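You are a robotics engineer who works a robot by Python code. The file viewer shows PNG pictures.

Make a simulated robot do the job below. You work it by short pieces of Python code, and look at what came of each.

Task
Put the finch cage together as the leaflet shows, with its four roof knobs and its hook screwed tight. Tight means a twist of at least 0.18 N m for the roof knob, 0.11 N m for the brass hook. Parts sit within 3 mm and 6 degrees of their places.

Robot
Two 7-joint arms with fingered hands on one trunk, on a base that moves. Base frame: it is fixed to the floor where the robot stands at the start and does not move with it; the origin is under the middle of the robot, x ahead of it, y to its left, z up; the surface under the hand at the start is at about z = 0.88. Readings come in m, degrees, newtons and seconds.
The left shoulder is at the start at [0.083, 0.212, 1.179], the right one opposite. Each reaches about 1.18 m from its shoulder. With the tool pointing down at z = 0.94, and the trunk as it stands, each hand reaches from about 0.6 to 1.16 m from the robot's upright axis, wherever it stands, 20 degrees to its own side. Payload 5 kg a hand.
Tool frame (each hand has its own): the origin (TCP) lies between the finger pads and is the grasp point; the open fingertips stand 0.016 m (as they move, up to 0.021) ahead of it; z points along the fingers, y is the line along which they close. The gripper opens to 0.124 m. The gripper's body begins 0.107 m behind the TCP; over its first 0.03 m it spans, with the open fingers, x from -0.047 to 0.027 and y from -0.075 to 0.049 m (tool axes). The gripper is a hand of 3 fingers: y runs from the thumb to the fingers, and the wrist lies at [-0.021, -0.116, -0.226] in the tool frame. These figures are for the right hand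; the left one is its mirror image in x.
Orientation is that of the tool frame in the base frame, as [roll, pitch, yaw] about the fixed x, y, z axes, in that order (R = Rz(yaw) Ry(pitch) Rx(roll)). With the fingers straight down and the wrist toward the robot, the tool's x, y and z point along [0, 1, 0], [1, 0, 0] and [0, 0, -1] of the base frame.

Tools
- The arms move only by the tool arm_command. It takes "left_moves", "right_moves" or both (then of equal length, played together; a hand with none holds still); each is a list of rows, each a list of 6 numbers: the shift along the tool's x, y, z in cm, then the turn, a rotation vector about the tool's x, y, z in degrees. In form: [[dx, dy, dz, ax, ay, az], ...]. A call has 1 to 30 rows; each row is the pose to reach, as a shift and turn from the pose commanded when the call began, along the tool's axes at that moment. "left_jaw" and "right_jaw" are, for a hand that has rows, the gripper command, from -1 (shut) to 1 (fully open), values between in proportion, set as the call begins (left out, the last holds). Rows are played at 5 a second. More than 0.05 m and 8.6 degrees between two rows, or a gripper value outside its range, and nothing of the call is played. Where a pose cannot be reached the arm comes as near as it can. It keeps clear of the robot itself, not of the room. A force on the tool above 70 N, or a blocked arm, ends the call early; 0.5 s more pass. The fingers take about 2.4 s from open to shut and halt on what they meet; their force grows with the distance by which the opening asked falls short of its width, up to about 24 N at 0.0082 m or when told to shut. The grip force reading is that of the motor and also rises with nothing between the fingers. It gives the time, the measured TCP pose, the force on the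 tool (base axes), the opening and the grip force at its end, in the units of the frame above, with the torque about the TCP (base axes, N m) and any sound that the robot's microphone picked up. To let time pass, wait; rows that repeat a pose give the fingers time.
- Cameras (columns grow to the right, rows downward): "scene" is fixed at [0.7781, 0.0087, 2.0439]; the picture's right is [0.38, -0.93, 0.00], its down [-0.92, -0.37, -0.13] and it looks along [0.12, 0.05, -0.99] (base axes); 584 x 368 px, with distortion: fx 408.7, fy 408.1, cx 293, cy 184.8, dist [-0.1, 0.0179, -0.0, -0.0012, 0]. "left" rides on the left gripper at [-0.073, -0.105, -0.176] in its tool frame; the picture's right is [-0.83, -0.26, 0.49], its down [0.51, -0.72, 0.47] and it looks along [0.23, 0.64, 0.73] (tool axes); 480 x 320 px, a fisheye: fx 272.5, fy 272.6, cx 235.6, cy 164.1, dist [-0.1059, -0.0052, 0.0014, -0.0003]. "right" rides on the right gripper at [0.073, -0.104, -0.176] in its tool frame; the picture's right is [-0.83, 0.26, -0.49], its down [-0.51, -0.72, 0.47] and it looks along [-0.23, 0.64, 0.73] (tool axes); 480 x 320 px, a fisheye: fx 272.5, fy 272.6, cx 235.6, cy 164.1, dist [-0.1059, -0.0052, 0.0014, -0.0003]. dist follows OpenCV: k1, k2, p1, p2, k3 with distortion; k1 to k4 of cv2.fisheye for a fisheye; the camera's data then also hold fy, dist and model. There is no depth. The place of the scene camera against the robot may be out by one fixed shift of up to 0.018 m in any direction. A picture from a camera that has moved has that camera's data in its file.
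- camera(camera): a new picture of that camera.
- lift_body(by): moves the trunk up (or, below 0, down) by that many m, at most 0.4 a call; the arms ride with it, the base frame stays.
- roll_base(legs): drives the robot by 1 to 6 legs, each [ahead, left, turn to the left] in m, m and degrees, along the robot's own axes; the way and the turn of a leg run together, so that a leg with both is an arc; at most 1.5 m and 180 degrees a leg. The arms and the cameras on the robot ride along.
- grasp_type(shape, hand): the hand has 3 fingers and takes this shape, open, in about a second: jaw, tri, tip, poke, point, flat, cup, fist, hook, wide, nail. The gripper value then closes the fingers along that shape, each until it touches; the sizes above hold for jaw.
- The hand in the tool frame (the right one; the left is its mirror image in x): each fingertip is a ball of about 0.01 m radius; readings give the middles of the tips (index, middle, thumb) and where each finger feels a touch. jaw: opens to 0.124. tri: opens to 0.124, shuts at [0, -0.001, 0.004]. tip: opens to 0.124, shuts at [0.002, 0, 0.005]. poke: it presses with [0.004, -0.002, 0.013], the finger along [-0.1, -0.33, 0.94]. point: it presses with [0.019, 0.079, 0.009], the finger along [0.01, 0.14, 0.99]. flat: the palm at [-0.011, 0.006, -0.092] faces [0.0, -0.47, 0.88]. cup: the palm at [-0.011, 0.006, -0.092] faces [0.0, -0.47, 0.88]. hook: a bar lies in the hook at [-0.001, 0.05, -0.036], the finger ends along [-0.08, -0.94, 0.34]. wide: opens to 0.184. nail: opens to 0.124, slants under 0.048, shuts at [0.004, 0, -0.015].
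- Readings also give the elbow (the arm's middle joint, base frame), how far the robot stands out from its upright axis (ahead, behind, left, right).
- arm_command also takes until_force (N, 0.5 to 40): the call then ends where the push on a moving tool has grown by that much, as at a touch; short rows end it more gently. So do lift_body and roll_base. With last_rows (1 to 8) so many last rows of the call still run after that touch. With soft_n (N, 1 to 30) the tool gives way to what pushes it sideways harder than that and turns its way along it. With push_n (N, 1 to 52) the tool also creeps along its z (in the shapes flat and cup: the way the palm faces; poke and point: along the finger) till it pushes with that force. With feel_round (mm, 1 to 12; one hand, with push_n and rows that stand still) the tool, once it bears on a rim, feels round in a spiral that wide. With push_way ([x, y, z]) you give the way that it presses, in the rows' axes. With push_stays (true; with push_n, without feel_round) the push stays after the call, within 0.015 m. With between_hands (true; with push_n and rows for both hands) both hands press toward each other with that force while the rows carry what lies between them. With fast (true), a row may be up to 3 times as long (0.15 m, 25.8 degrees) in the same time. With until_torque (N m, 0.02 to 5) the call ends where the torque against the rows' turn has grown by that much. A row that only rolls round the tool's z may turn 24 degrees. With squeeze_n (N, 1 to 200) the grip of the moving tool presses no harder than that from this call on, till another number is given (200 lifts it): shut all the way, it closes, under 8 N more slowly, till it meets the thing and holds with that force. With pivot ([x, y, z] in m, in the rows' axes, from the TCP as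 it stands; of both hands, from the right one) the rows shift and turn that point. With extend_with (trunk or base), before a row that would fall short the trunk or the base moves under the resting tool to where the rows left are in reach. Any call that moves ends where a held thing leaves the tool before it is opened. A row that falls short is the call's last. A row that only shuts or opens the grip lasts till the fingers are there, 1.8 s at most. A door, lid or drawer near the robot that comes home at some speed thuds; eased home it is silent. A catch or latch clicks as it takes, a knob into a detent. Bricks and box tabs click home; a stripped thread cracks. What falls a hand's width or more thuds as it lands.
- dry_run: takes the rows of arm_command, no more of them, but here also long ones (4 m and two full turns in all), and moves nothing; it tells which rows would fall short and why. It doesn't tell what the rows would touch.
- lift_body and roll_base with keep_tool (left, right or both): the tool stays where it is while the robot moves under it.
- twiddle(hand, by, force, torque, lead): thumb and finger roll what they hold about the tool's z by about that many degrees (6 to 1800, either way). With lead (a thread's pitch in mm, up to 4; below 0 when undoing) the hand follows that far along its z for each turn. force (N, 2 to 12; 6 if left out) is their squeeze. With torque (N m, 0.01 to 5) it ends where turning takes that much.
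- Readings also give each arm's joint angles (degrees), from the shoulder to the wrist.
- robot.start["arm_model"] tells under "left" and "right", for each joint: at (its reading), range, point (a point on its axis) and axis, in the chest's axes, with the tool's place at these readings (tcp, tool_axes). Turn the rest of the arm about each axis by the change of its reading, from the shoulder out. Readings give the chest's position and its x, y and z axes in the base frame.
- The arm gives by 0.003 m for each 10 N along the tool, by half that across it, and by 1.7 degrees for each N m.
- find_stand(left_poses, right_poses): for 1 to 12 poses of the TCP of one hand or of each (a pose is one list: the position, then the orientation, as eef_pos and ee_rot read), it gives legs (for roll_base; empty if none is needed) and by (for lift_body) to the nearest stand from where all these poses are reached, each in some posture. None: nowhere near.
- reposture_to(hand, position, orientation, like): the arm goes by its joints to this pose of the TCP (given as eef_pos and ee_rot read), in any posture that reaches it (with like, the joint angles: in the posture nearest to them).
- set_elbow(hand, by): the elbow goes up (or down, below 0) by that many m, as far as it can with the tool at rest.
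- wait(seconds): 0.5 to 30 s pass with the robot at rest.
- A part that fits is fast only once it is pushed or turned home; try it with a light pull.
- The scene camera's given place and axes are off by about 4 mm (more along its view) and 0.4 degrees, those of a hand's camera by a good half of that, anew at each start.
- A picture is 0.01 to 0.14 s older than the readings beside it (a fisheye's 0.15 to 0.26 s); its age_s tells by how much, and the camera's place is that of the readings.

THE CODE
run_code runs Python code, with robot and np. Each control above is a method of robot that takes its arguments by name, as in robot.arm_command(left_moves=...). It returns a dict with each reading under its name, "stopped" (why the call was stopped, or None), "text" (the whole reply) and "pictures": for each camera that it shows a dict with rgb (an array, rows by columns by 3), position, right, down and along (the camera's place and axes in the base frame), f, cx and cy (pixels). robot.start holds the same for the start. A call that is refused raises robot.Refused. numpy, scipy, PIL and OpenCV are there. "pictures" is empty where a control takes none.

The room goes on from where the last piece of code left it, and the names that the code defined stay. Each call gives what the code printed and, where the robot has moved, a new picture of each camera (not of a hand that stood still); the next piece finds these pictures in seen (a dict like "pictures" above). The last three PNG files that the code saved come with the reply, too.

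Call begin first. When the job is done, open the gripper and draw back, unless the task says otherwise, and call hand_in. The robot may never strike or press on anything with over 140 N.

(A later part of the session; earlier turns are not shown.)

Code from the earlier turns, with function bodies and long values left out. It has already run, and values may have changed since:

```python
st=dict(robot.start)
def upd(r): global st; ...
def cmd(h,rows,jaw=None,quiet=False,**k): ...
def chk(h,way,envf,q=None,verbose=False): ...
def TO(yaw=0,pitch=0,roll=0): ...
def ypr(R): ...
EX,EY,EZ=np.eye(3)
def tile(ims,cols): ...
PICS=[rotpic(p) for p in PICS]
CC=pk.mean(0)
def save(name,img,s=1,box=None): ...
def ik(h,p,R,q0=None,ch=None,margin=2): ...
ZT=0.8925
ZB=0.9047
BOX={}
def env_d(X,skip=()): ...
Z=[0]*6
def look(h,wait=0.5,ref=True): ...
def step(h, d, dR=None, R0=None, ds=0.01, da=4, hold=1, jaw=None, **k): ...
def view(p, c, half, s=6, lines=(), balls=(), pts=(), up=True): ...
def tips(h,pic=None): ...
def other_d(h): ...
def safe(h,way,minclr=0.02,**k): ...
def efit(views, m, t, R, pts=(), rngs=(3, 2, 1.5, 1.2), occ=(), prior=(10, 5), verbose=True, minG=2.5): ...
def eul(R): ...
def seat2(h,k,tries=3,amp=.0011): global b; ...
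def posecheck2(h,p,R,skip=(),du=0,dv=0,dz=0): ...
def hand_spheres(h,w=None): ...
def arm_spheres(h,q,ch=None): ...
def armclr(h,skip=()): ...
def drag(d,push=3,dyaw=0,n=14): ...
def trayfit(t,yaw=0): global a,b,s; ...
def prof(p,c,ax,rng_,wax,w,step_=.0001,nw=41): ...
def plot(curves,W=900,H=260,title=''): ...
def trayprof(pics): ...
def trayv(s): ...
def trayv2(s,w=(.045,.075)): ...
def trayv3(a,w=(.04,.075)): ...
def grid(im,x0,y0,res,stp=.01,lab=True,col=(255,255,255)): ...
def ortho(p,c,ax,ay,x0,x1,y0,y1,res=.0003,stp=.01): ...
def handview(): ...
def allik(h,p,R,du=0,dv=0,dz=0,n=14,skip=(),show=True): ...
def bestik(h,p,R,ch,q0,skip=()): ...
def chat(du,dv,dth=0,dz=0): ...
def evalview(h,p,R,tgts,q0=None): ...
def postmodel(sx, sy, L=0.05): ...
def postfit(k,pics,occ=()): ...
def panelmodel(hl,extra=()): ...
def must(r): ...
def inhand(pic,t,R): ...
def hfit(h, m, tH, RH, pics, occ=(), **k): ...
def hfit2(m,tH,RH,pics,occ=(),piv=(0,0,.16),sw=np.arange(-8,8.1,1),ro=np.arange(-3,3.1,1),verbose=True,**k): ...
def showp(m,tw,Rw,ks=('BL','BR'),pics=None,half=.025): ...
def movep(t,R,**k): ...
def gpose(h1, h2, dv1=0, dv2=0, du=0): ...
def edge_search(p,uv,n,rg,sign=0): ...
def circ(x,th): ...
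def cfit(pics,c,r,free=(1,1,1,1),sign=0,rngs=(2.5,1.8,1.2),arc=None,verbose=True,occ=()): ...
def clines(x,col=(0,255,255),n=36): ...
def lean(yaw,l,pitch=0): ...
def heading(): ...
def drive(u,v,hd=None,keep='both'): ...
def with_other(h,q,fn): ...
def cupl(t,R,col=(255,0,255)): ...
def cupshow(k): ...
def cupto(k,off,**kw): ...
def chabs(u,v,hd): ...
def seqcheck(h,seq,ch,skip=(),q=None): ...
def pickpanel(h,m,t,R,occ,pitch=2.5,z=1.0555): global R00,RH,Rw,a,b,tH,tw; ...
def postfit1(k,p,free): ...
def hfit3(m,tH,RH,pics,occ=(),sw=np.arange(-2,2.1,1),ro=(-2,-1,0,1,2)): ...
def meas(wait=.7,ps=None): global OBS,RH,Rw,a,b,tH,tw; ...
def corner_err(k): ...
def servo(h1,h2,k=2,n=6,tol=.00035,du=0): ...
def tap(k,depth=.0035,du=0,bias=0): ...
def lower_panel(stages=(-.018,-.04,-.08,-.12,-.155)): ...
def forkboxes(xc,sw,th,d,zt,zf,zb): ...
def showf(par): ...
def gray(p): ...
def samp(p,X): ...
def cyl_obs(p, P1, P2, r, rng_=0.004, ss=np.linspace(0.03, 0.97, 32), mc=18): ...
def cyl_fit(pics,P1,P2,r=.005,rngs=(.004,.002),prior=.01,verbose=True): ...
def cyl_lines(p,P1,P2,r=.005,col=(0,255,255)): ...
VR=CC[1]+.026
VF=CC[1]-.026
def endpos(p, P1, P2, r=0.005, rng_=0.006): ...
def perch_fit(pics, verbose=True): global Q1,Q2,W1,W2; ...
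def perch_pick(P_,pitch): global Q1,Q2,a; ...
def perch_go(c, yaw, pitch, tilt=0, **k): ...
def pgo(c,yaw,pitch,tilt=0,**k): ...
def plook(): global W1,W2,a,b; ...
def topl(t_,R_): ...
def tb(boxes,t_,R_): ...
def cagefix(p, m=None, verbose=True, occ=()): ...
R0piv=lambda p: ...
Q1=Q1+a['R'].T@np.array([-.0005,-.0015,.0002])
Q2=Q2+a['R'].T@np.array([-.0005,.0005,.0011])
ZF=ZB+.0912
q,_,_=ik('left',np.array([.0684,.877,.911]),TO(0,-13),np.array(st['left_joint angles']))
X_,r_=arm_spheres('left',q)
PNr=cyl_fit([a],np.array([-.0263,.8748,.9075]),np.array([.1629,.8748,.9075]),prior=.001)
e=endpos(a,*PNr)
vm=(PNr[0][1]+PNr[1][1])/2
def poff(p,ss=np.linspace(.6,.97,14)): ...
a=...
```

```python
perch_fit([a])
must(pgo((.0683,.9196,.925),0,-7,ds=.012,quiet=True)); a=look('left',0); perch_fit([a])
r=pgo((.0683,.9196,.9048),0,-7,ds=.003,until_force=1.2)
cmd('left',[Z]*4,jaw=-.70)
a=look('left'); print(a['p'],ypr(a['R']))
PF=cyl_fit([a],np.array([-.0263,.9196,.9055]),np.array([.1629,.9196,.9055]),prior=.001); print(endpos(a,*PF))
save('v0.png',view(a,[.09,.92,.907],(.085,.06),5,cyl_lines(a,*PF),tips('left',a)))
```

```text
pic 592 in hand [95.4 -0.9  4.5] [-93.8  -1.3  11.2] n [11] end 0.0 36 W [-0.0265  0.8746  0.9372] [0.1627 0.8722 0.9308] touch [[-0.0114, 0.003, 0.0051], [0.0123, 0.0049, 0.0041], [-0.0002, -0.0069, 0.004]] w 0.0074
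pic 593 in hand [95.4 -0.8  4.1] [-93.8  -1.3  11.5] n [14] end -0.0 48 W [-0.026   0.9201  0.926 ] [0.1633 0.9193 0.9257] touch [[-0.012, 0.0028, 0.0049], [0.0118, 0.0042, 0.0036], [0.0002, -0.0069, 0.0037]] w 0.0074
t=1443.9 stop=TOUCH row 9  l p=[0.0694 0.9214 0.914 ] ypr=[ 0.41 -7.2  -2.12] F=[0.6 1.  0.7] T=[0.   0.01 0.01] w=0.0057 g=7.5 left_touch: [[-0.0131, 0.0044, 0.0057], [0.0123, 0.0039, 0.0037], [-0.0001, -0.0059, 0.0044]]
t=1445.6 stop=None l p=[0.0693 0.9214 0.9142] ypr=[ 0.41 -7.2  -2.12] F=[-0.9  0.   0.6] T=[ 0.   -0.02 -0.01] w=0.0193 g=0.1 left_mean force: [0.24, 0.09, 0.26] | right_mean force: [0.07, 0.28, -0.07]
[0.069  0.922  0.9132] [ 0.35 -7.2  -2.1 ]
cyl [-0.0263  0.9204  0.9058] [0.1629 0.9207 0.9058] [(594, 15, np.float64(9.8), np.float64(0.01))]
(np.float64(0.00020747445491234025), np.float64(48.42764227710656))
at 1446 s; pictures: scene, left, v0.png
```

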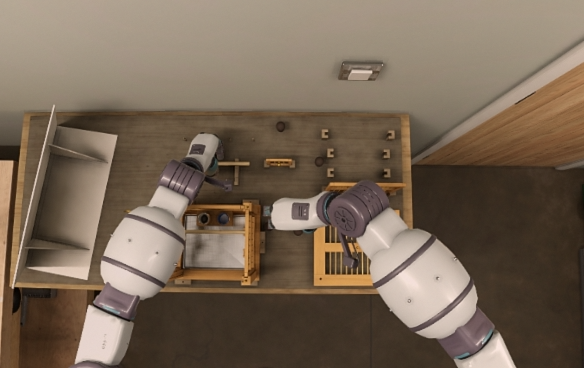

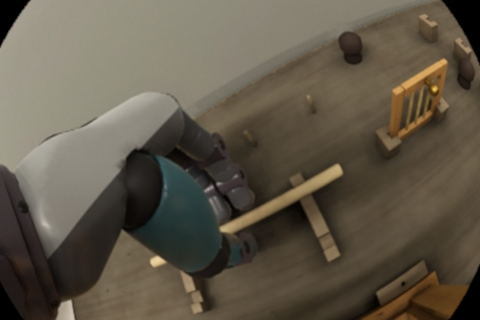

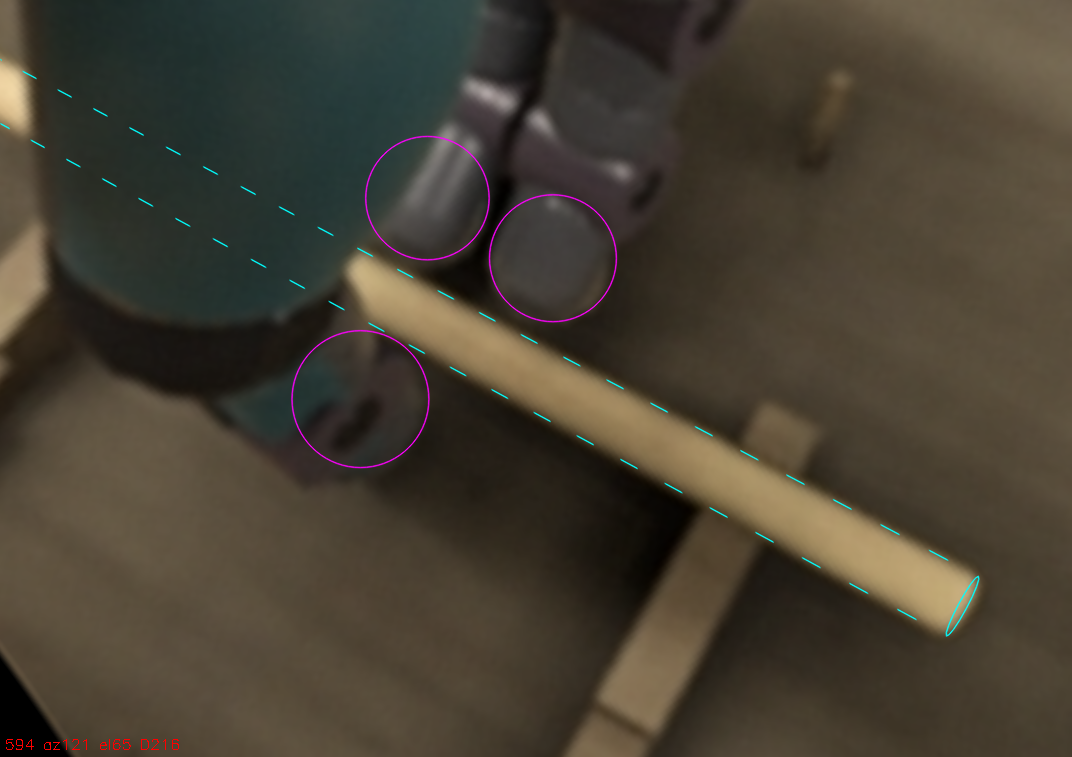

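```python
Rg=TO(0,-5.5); tgt=np.array([.0684,.9212,.9094])
r=step('left',tgt-a['p'],Rg@a['R'].T,a['R'],ds=.0012,da=1,until_force=1.5)
a=look('left'); print('err',((a['p']-tgt)*1000).round(1),ypr(a['R']),armclr('left'))
r=cmd('left',[Z]*6,jaw=-1,squeeze_n=8)
Q1,Q2=[a['R'].T@(x-a['p']) for x in PF]
must(step('left',[0,0,.03],ds=.005,hold=1,until_force=3))
a=look('left'); perch_fit([a]); print(poff(a),st['left_fingertips'])
a=look('left',1.5); print(poff(a),st['left_touch'],st['left_gripper_width'])
```

```text
t=1447.4 stop=None l p=[0.0676 0.9209 0.9092] ypr=[ 0.16 -5.3  -0.2 ] F=[ 0.2 -0.1  0.1] T=[-0.01  0.01  0.01] w=0.0193 g=0.1 
err [0.6 0.2 0.2] [ 0.18 -5.32 -0.28] (np.float64(0.025), 3)
t=1449.7 stop=None l p=[0.068  0.9211 0.9091] ypr=[ 0.05 -5.3  -0.3 ] F=[0.6 1.  1.1] T=[-0.05  0.01 -0.01] w=0.0067 g=8.5 left_mean force: [0.56, 0.28, 0.07] | left_touch: [[-0.0122, 0.0036, 0.0029], [0.0113, 0.0037, 0.0039], [-0.0001, -0.0057, 0.0025]] | right_mean force: [-0.06, -0.11, -0.14]
t=1451.5 stop=None l p=[0.0694 0.921  0.94  ] ypr=[ 0.16 -5.3  -0.2 ] F=[ 0.   0.  -0.5] T=[ 0.    0.03 -0.05] w=0.0082 g=7.7 left_touch: [[-0.0118, 0.0045, 0.0031], [0.0116, 0.0042, 0.0027], [-0.0003, -0.0066, 0.0021]]
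pic 596 in hand [95.2 -1.2  7.1] [-94.   -0.8   0.3] n [14] end 0.1 49 W [-0.0267  0.9189  0.9325] [0.1625 0.9206 0.9399] touch [[-0.0123, 0.0037, 0.0028], [0.0121, 0.0041, 0.0026], [0.0001, -0.0054, 0.0021]] w 0.0082
(array([ 0.26, -0.06]), 14) [[-0.012, 0.0115, 0.006], [0.0115, 0.0104, 0.0053], [0.0002, -0.0134, 0.0031]]
(array([ 0.2 , -0.07]), 14) [[-0.0119, 0.0029, 0.0039], [0.012, 0.0042, 0.003], [0.0002, -0.0059, 0.0021]] 0.0082
at 1453 s; pictures: scene, left
```

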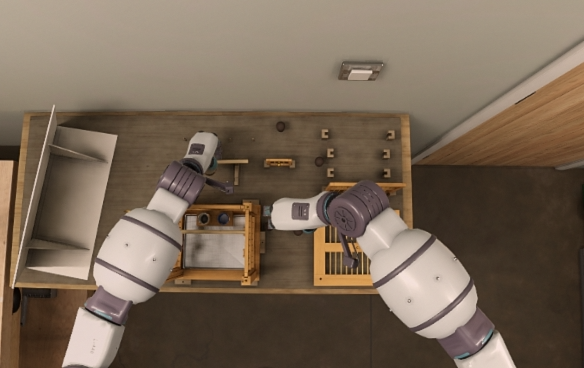

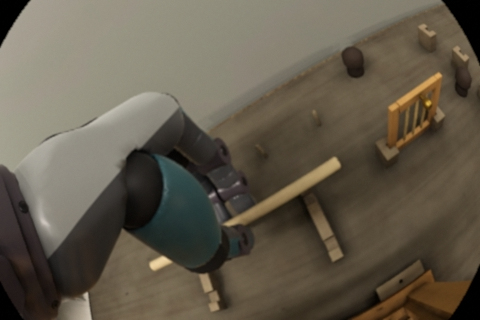

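```python
way=[((.069,.915,1.13),TO(0,-3)),((.078,.80,1.14),TO(-4,14)),((.078,VF+.01,1.135),TO(-10,28)),perch_go((CC[0],VF,1.10),-15,28)]
must(safe('left',way,ds=.025,da=5,quiet=True))
a=look('left'); b=look('right',0); print(poff(a)); Qs=(Q1.copy(),Q2.copy()); perch_fit([a,b])
save('v0.png',tile([view(a,(W1+W2)/2+[.0,0,-.01],(.11,.06),4,cyl_lines(a,W1,W2)),view(b,(W1+W2)/2,(.06,.08),8,cyl_lines(b,W1,W2))],2))
```

```text
(array([-2.92,  1.41]), 12)
pic 598 in hand [96.1 -2.1 -0.5] [-93.1  -0.    1.9] n [13, 15] end -0.9 41 W [-0.0157  0.6967  1.1066] [0.1682 0.6528 1.0999] touch [[-0.0123, 0.004, 0.0026], [0.0117, 0.0041, 0.0035], [0.0012, -0.0061, 0.0021]] w 0.0074
at 1459 s; pictures: scene, left, v0.png
```

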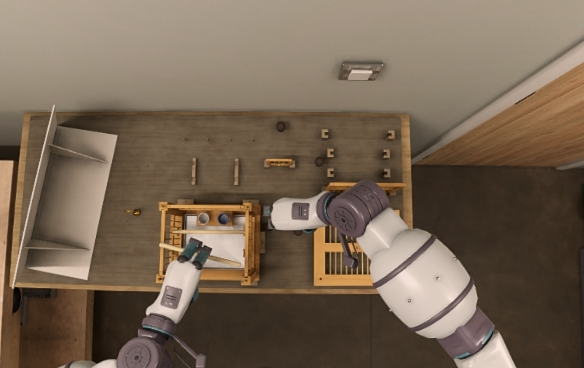

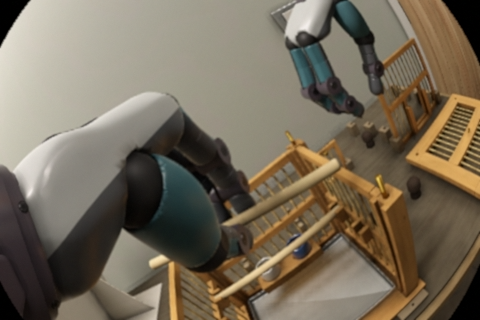

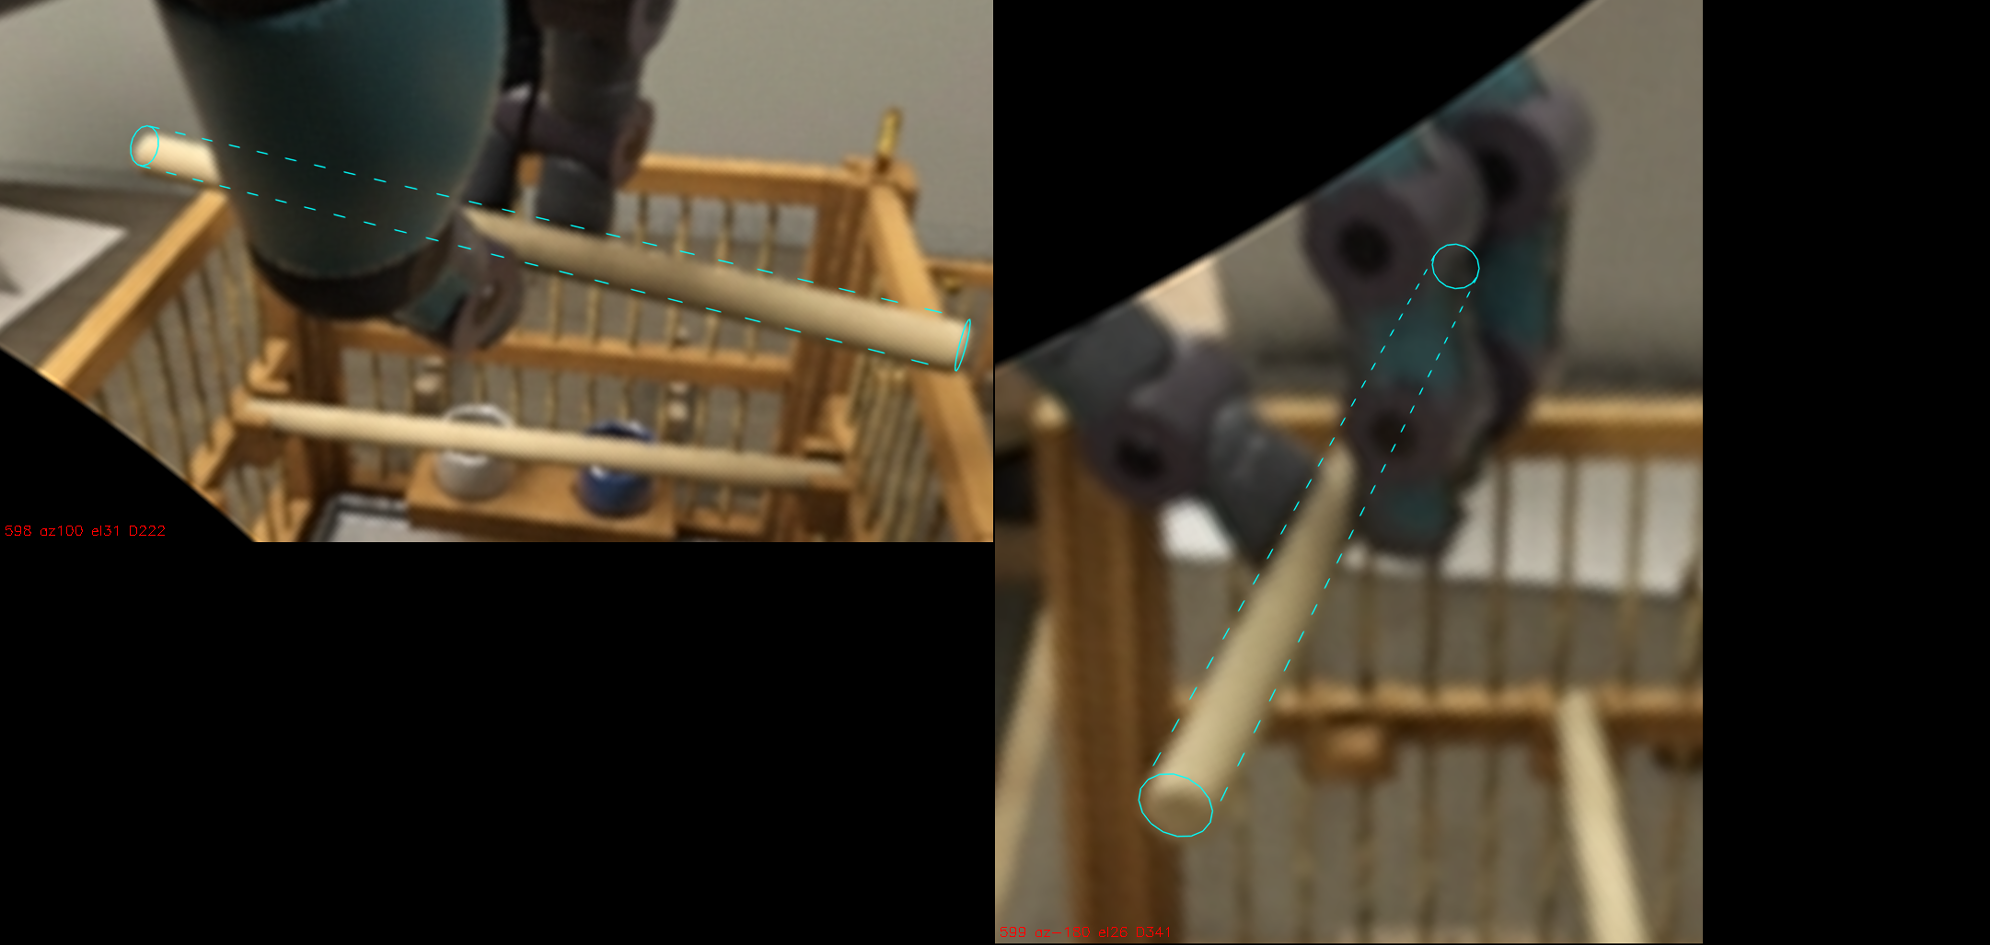

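```python
Q1=np.array([.0957,-.002,.001]); Q2=np.array([-.0935,-.0002,.003])
must(pgo((CC[0],VF+.003,1.088),-18,28,ds=.006,quiet=True)); a=look('left',0)
must(pgo((CC[0],VF+.003,1.04),-18,28,ds=.006,until_force=1.5,quiet=True)); a=look('left',0)
must(pgo((CC[0],VF,1.02),0,28,ds=.006,da=3,quiet=True)); plook()
```

```text
pic 602 lm 2 6 W [-0.0174  0.6761  1.0203] [0.1718 0.6761 1.0202] end [-0.0003 33.0754] touch [[-0.0119, 0.0038, 0.0026], [0.0124, 0.0041, 0.0035], [0.0001, -0.0058, 0.0025]] clr (np.float64(0.052), 3)
at 1465 s; pictures: scene, left, v0.png
```

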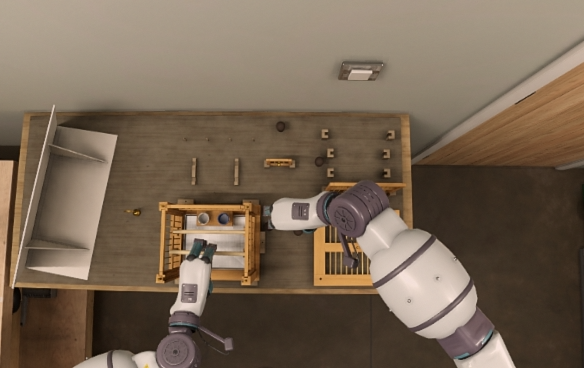

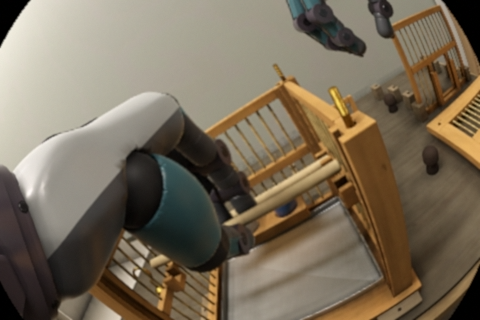

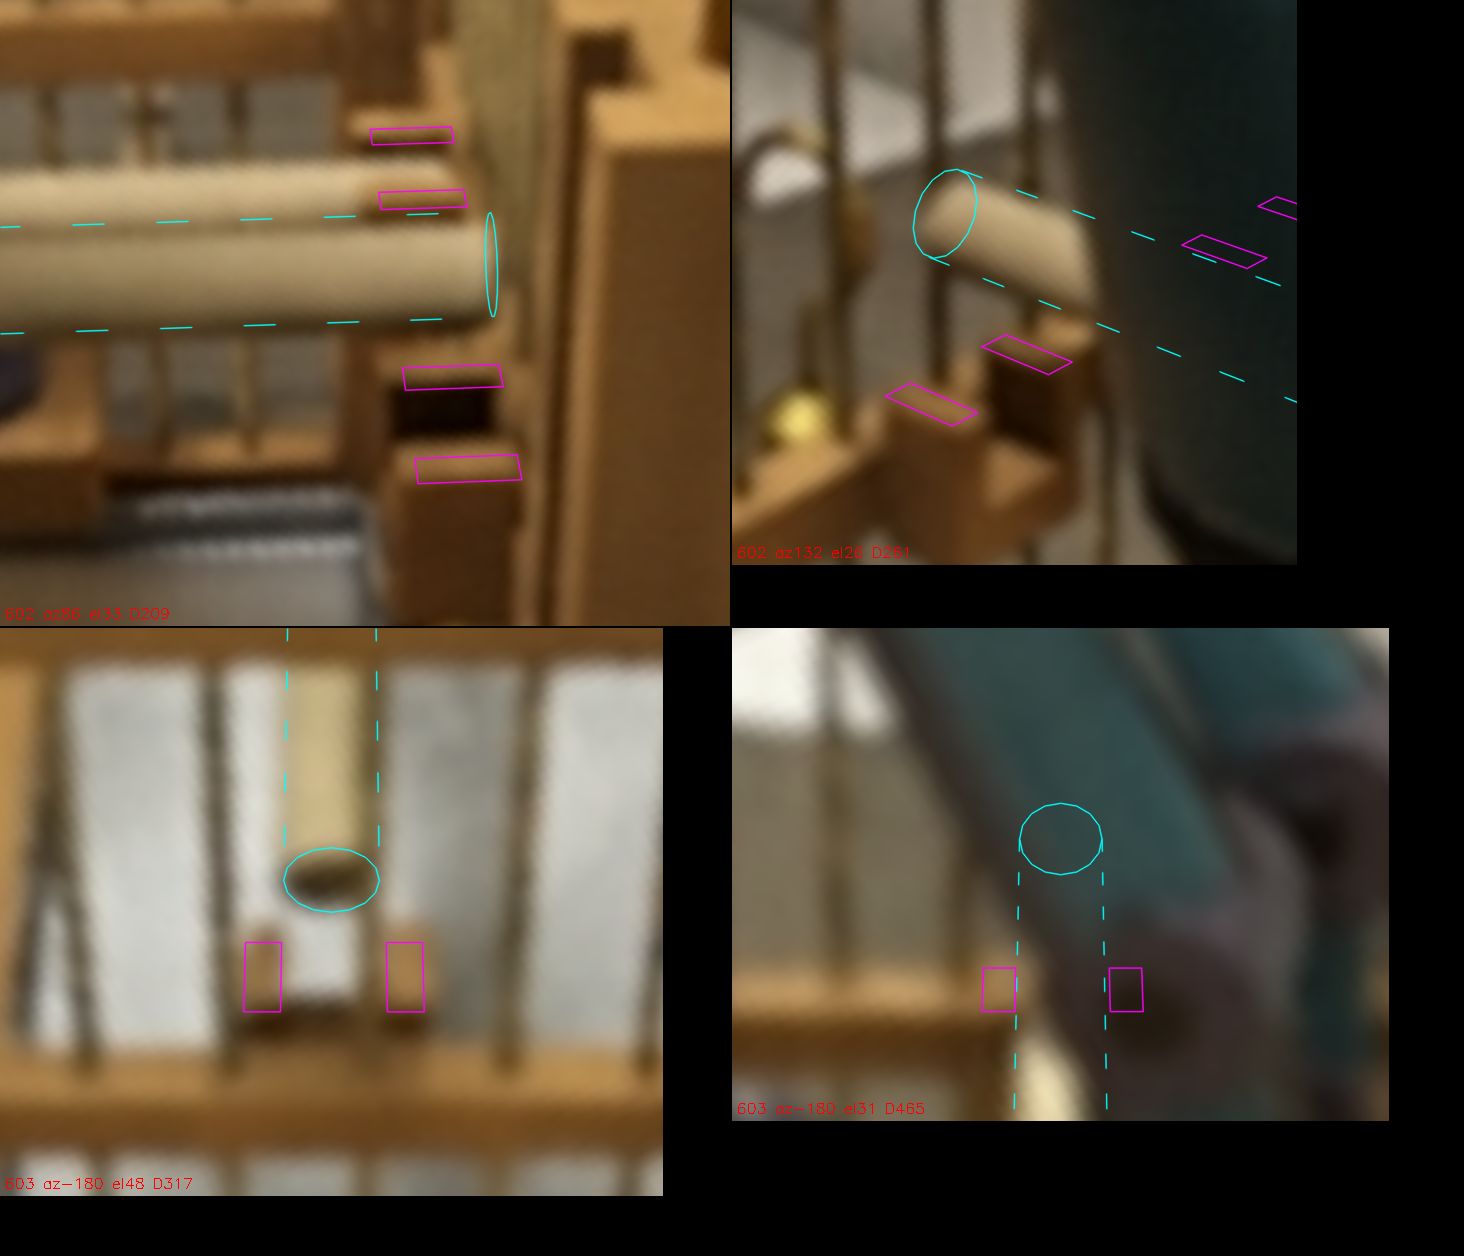

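```python
r=pgo((CC[0],VF+.0003,1.0045),0,28,ds=.003,until_force=1.5); plook()
err=np.array([CC[0],VF+.0003,0])-(W1+W2)/2*[1,1,0]; print(err)
if not r['stopped'] and np.abs(err).max()<.0016:
    r=step('left',err*.7+[0,0,-.0078],ds=.0018,until_force=1.2); plook()
```

```text
t=1466.5 stop=None l p=[0.0807 0.6772 1.0058] ypr=[-0.81 27.8  -0.23] F=[-0.  -0.1  0.3] T=[-0.01  0.03  0.01] w=0.0056 g=8.1 left_touch: [[-0.0117, 0.0047, 0.0028], [0.012, 0.0042, 0.0037], [-0.0001, -0.0057, 0.0027]]
pic 604 lm 2 5 W [-0.0155  0.6774  1.0045] [0.1737 0.6771 1.0042] end [-0.0008 18.4267] touch [[-0.012, 0.0036, 0.0026], [0.0116, 0.003, 0.0037], [-0.0006, -0.0064, 0.0016]] clr (np.float64(0.038), 3)
[-0.0008 -0.0006  0.    ]
t=1469.0 stop=TOUCH row 6  l p=[0.0792 0.6775 0.998 ] ypr=[-0.81 27.8  -0.23] F=[-0.9  0.5  1.5] T=[-0.01  0.    0.  ] w=0.0057 g=8.4 left_touch: [[-0.0117, 0.003, 0.0022], [0.0123, 0.0034, 0.0042], [0.0004, -0.0065, 0.0019]]
pic 606 lm 2 5 W [-0.0166  0.6772  0.9975] [0.1727 0.677  0.9974] end [-0.0002  8.1664] touch [[-0.013, 0.0045, 0.0022], [0.0113, 0.003, 0.0036], [-0.0008, -0.006, 0.0016]] clr (np.float64(0.033), 3)
at 1470 s; pictures: scene, left, v0.png
```

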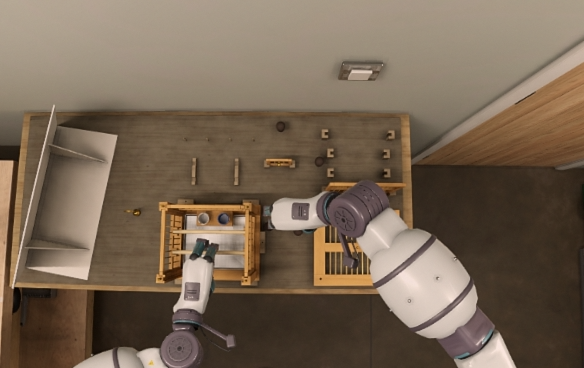

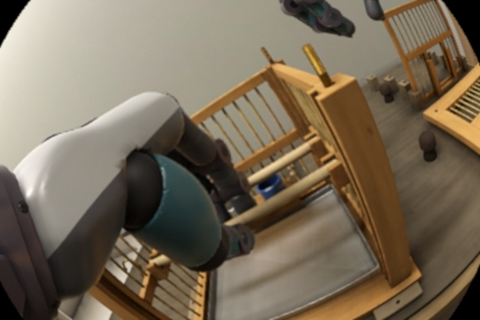

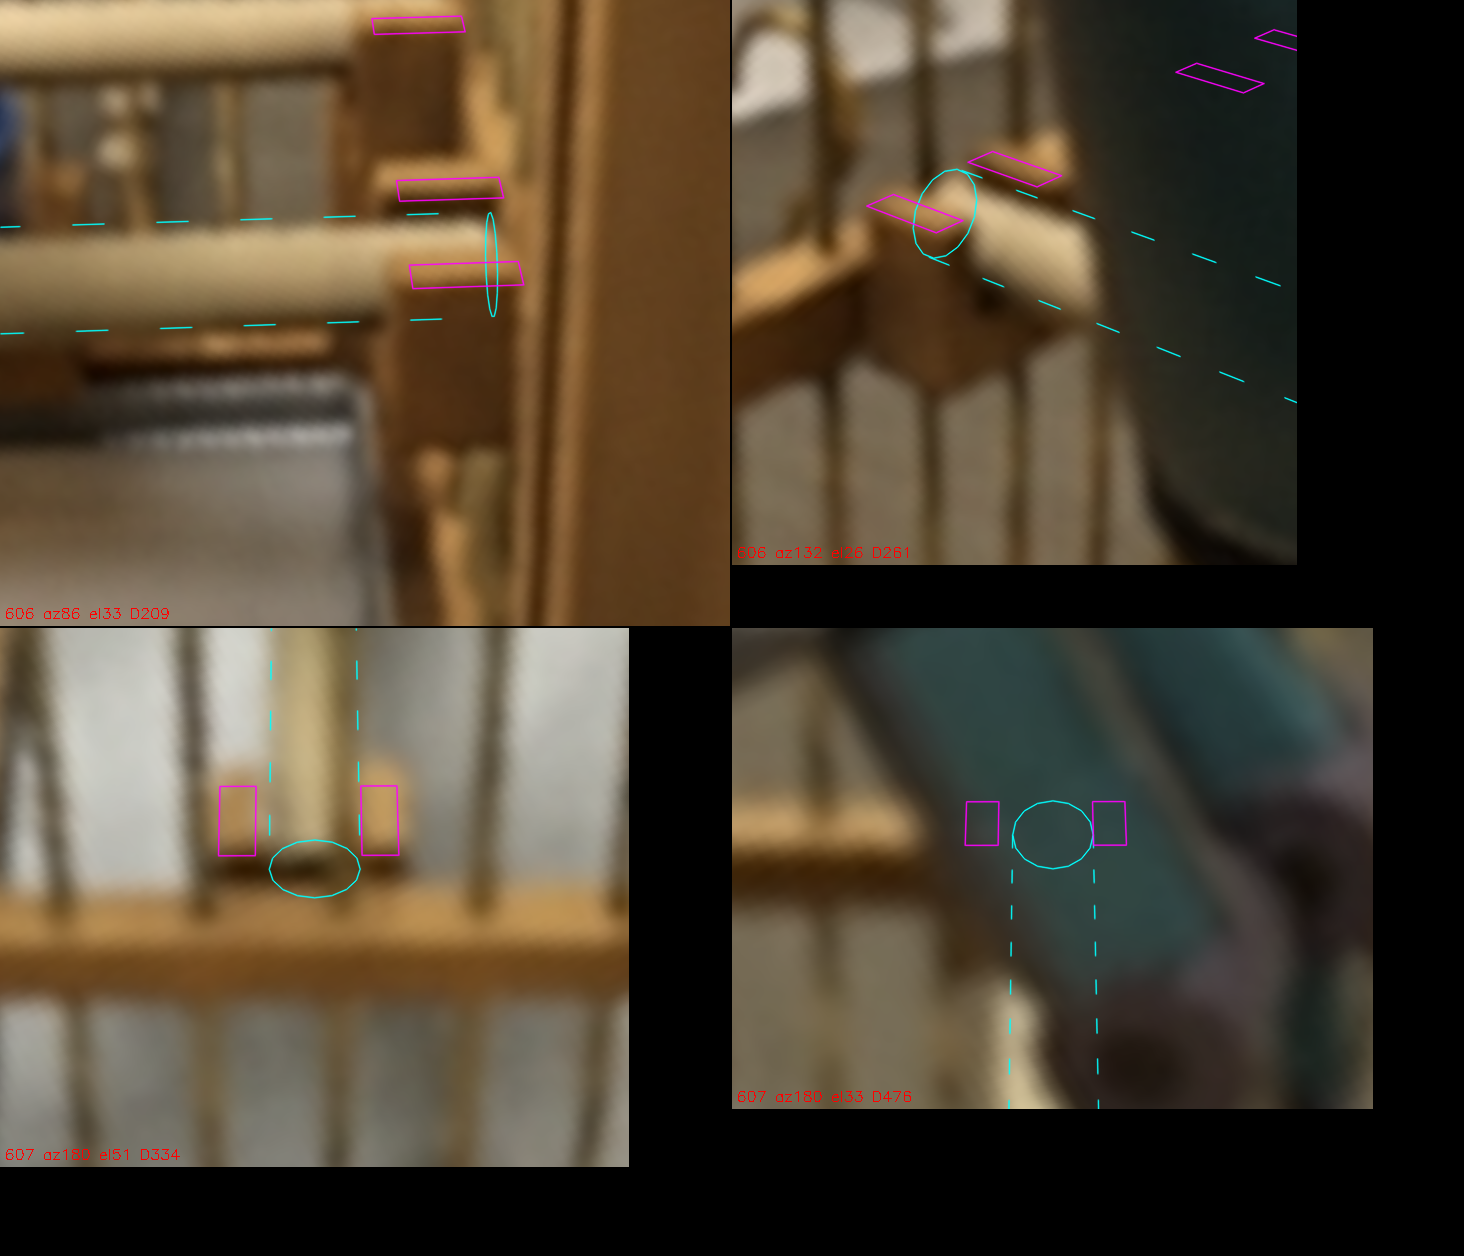

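```python
cmd('left',[Z]*5,jaw=-.68)
must(step('left',np.array([0,-.47,.88])*.04,ds=.005,until_force=2,quiet=True))
must(step('left',[0,-.03,.06],ds=.015,quiet=True))
a=look('left'); b=look('right',0)
ims=[]
for V_ in (VF,VR):
    S1=np.array([CC[0]-.095,V_,ZF]); S2=np.array([CC[0]+.095,V_,ZF]); A_=cyl_fit([a,b],S1,S2,rngs=(.003,.002),prior=.003)
    ims+=[view(a,S2+[-.012,0,0],(.025,.02),10,cyl_lines(a,S1,S2)),view(a,S1+[.01,0,0],(.025,.02),12,cyl_lines(a,S1,S2)),view(b,S2,(.025,.02),11,cyl_lines(b,S1,S2)),view(b,S1,(.025,.02),15,cyl_lines(b,S1,S2))]
save('v0.png',tile(ims,4))
BOX['perchF']=(np.array([CC[0]-.095,VF-.005,ZF-.005]),np.array([CC[0]+.095,VF+.005,ZF+.005]))
BOX['supports']=([0.0,0.86,0.8925],[0.14,0.935,0.906])
```

```text
t=1471.7 stop=None l p=[0.0791 0.6776 0.9979] ypr=[-0.81 27.8  -0.23] F=[ 0.1 -0.  -0.9] T=[0.02 0.   0.02] w=0.0204 g=0.0 left_mean force: [0.09, 0.11, 0.44] | right_mean force: [0.0, -0.09, -0.29]
cyl [-0.0167  0.6756  0.9984] [0.1733 0.6767 0.9981] [(608, 30, np.float64(8.0), np.float64(0.01)), (609, 18, np.float64(9.1), np.float64(-0.02))]
cyl [-0.0167  0.7267  0.9994] [0.1733 0.7291 0.9979] [(608, 18, np.float64(7.8), np.float64(0.02)), (609, 24, np.float64(9.4), np.float64(0.03))]
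at 1476 s; pictures: scene, left, v0.png
```

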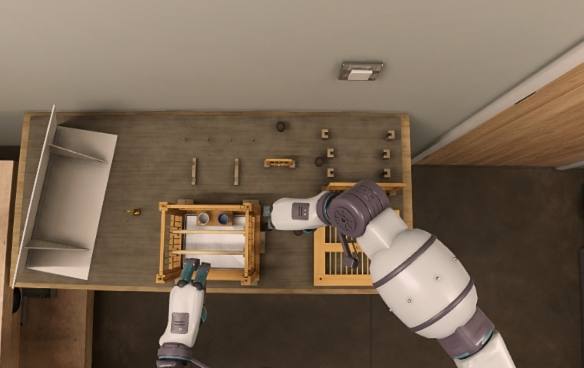

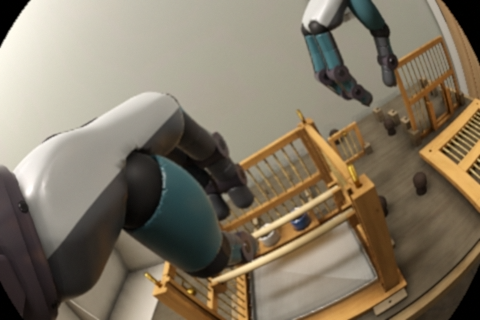

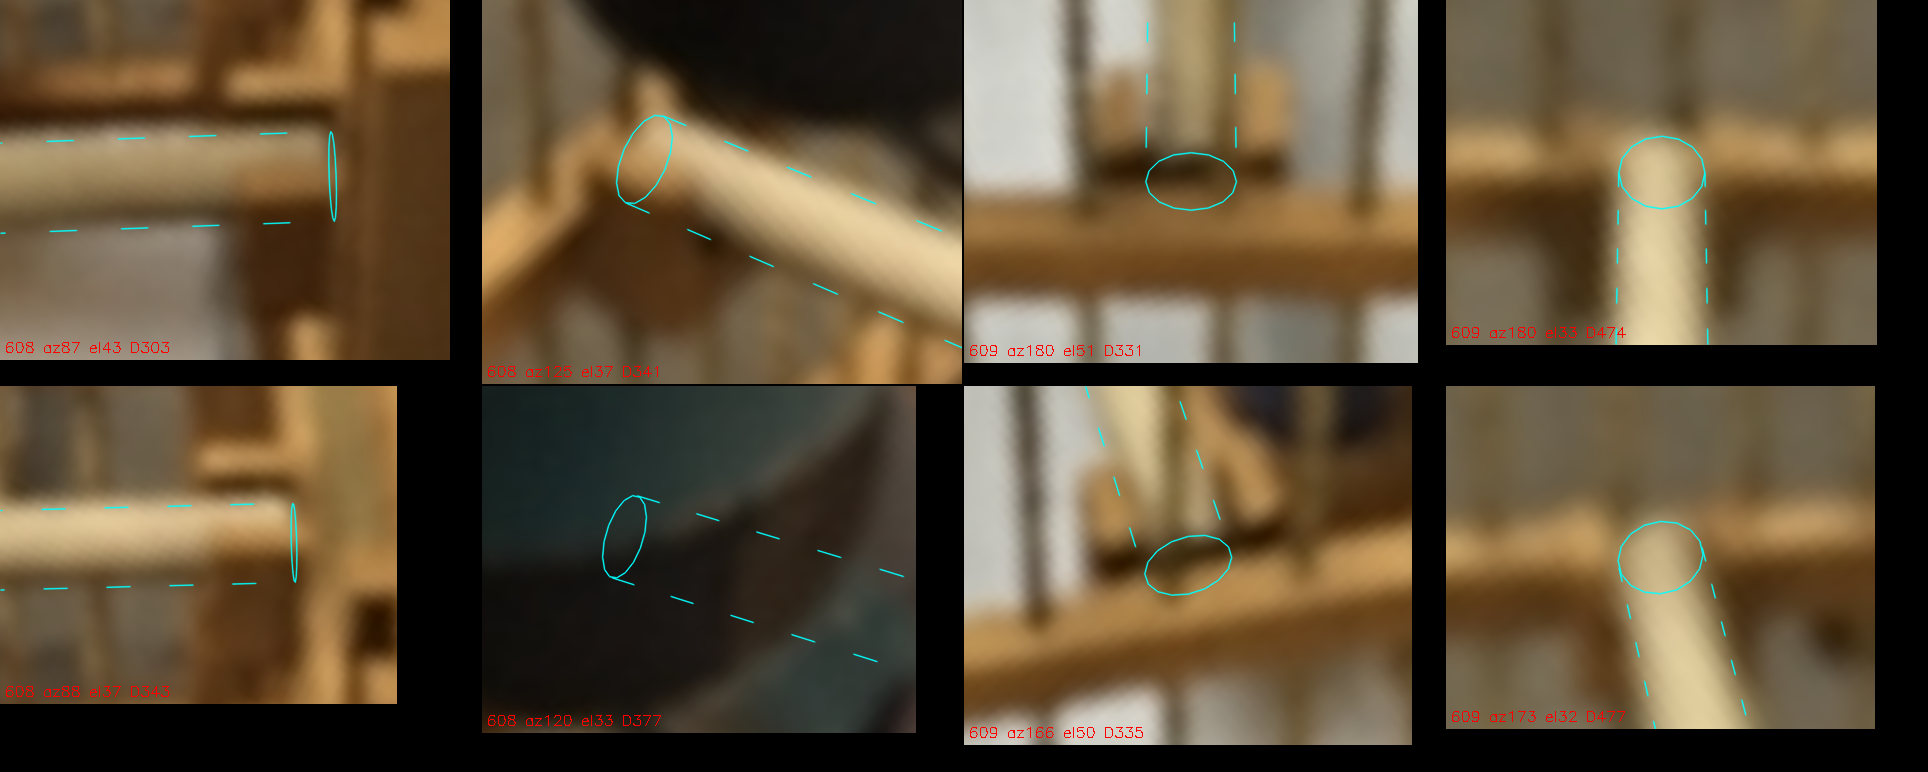

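```python
TG=[(.2525,.92,.93),(.4675,.838,.93)]
for p_,R_ in [((.35,.90,1.03),TO(0,10)),((.36,.86,.98),TO(10,25)),((.33,.88,1.0),TO(30,10)),((.53,.78,.99),TO(0,35)),((.50,.78,1.0),TO(30,25)),((.52,.80,1.11),TO(0,-10)),((.33,.97,1.02),TO(0,-15))]:
    evalview('right',p_,R_,TG)
print([ (k,v_['cam'],v_['position'].round(2)) for k,v_ in PICS.items() if k<60][:60])
```

```text
right [0.35 0.9  1.03] [-0. 10.  0.] [ 109.   16. -130.   68.   61.  -34.   80.] e0 clr 0.01@4 px[118. 201.] az99 el58 d0.297 px[268. 337.]M az21 el51 d0.325
right [0.36 0.86 0.98] [10. 25. -0.] [ 76.  32. -84.  81.  16. -41.  69.] e0 clr -0.021@5 px[142. 160.] az105 el33 d0.296 px[297. 318.]M az46 el37 d0.272
right [0.33 0.88 1.  ] [30. 10.  0.] [ 105.   20. -127.   65.   97.  -15.   19.] e0 clr 0.002@8 px[182. 177.] az113 el47 d0.305 px[266. 364.]M az40 el52 d0.282
right [0.53 0.78 0.99] [-0. 35.  0.] [ 52.  47. -59.  99.  -5. -44.  72.] e0 clr 0.026@3 px[50. 99.] az122 el20 d0.410 px[153. 204.] az87 el30 d0.282
right [0.5  0.78 1.  ] [30. 25. -0.] [ 115.   40. -145.   90.  125.   16.  -14.] e0 clr 0.02@3 px[147. 110.] az130 el23 d0.458 px[207. 222.] az102 el36 d0.307
right [0.52 0.8  1.11] [ -0. -10.   0.] [ 119.   33. -129.   77.   96.  -47.   42.] e0 clr 0.034@0 px[79. 87.] az135 el53 d0.460 px[160. 198.] az79 el73 d0.386
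right [0.33 0.97 1.02] [ -0. -15.   0.] [  92.   -7. -116.    4.  112.  -59.   11.] e47 clr 0.032@0 px[123. 231.] az117 el88 d0.285 px[260. 354.]M az-19 el52 d0.362
Traceback (most recent call last):
  File "code260", line 4, in <module>
    print([ (k,v_['cam'],v_['position'].round(2)) for k,v_ in PICS.items() if k<60][:60])
                                                              ^^^^^^^^^^
AttributeError: 'list' object has no attribute 'items'
at 1476 s; pictures: none, as the robot has not moved
```

```python
must(safe('right',[((.30,.78,1.12),TO(60,3)),((.31,.90,1.11),TO(10,5)),((.30,.93,1.03),TO(0,8))],quiet=True)); d1=look('right')
evalview('right',(.29,.84,1.0),TO(20,30),TG)
must(safe('right',[((.30,.88,1.05),TO(10,15)),((.29,.85,1.01),TO(25,30))],quiet=True,minclr=.015)); d2=look('right')
must(safe('right',[((.32,.78,1.05),TO(20,28)),((.53,.76,1.02),TO(0,35)),((.53,.775,.985),TO(0,38))],quiet=True)); d3=look('right')
must(safe('right',[((.52,.78,1.11),TO(0,5)),((.52,.80,1.11),TO(0,-10))],quiet=True)); d4=look('right')
print([p['nlm'] for p in(d1,d2,d3,d4)])
save('v0.png',tile([view(d1,TG[0],(.05,.045),9),view(d2,TG[0],(.05,.045),9),view(d3,TG[1],(.06,.055),8),view(d4,TG[1],(.06,.04),11)],2))
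```

```text
right [0.29 0.84 1.  ] [20. 30.  0.] [  93.   29. -111.   84.    3.  -32.   98.] e0 clr 0.047@1 px[199. 214.] az96 el31 d0.321 px[329. 349.]M az46 el32 d0.314
[1, 2, 0, 4]
at 1490 s; pictures: scene, right, v0.png
```

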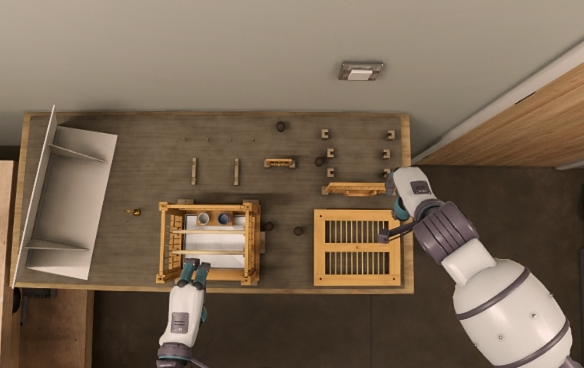

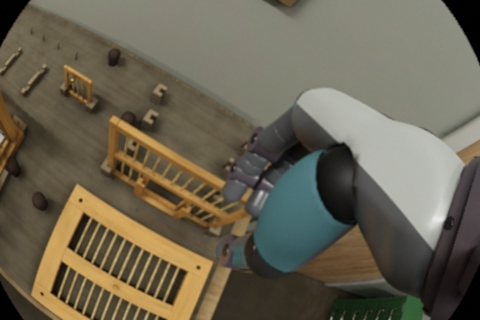

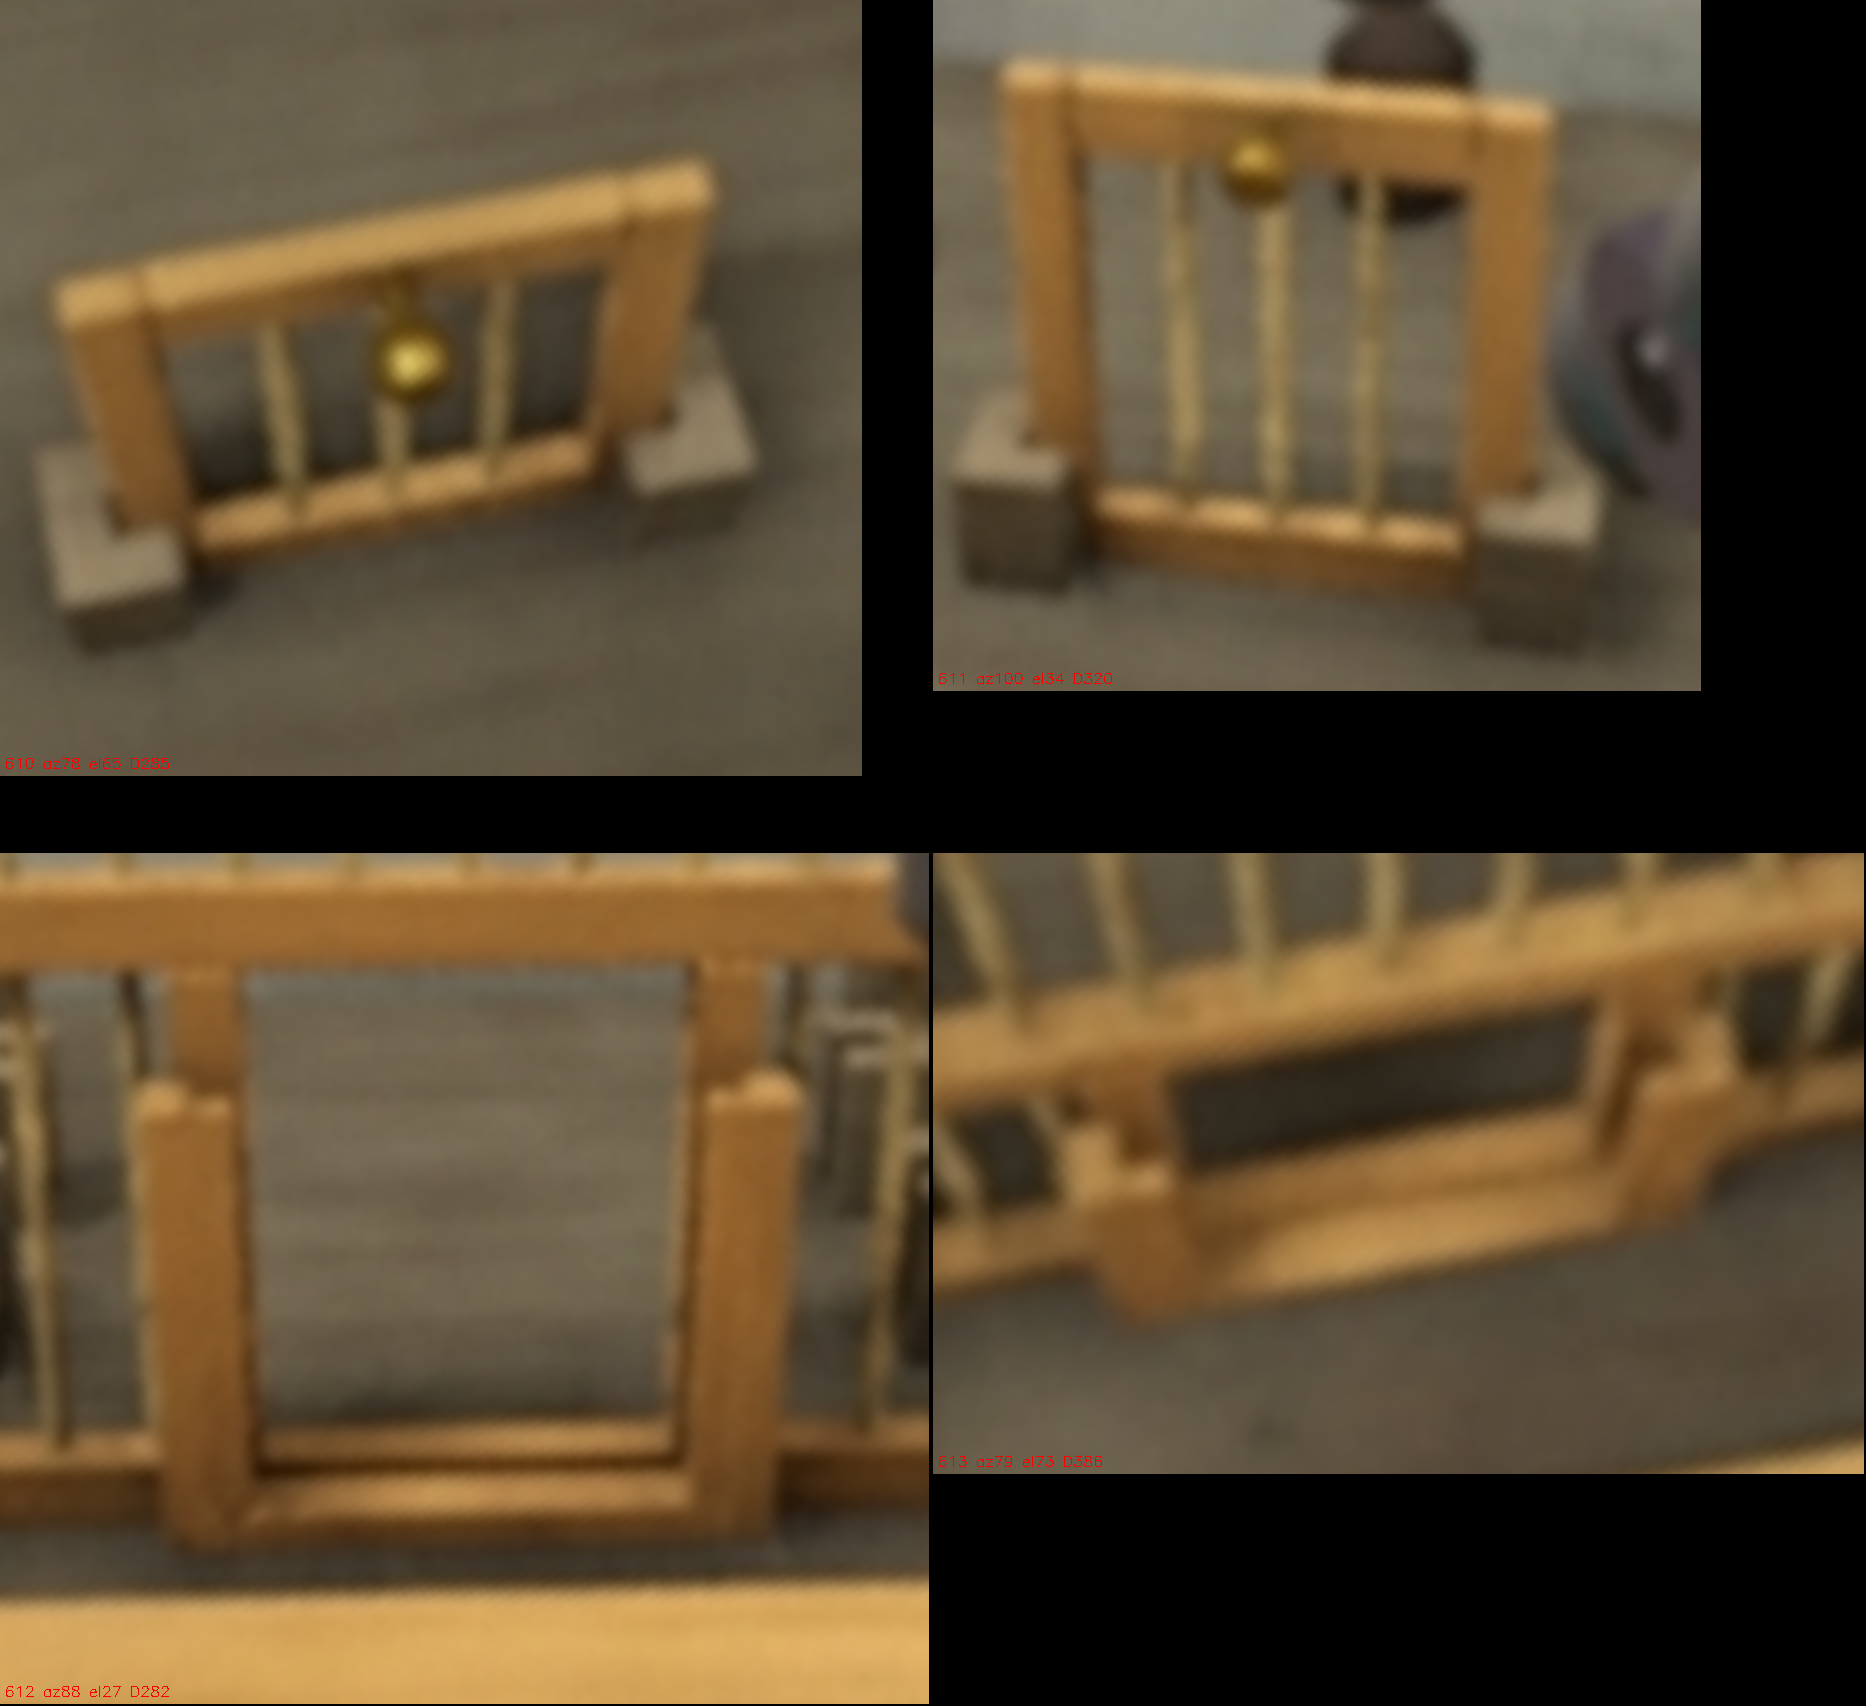

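```python
mfront0=panelmodel(.093)
tF,RF=efit([(d4,None),(d3,None)],mfront0,np.array([.4675,.845,ZT]),np.eye(3),free=(1,1,0,1,0,1),prior=(3,3,3,.7,1,.5),verbose=True)
print(tF,eul(RF))
save('v0.png',tile([ortho(d3,tF+[0,-.004,0],EX,-EZ,-.055,.055,-.10,.005,res=.00012,stp=.005),ortho(d3,tF+[0,-.013,0],EX,-EZ,-.055,.055,-.10,.005,res=.00012,stp=.005)],2))
save('v1.png',tile([ortho(d4,tF+[0,0,.064],EX,-EY,-.055,.055,-.012,.03,res=.0001,stp=.005),ortho(PICS[540],np.array([.4675,.845,ZT+.064]),EX,-EY,-.055,.055,-.012,.03,res=.0001,stp=.005)],1))
save('v2.png',tile([ortho(d2,[.2525,.9175,ZT],EX,-EZ,-.05,.05,-.085,.005,res=.00012,stp=.005),ortho(d1,[.2525,.92,ZT+.07],EX,-EY,-.05,.05,-.012,.03,res=.00012,stp=.005)],2))
```

```text
efit n [305, 161] med px 0.24 d [ 0.1  -0.08 -0.   -0.31  0.    0.17] sd [0.08 0.04 3.   0.03 1.   0.05]
[0.4676 0.8445 0.8925] [ 0.17 -0.31  0.  ]
at 1490 s; pictures: v0.png, v1.png, v2.png
```

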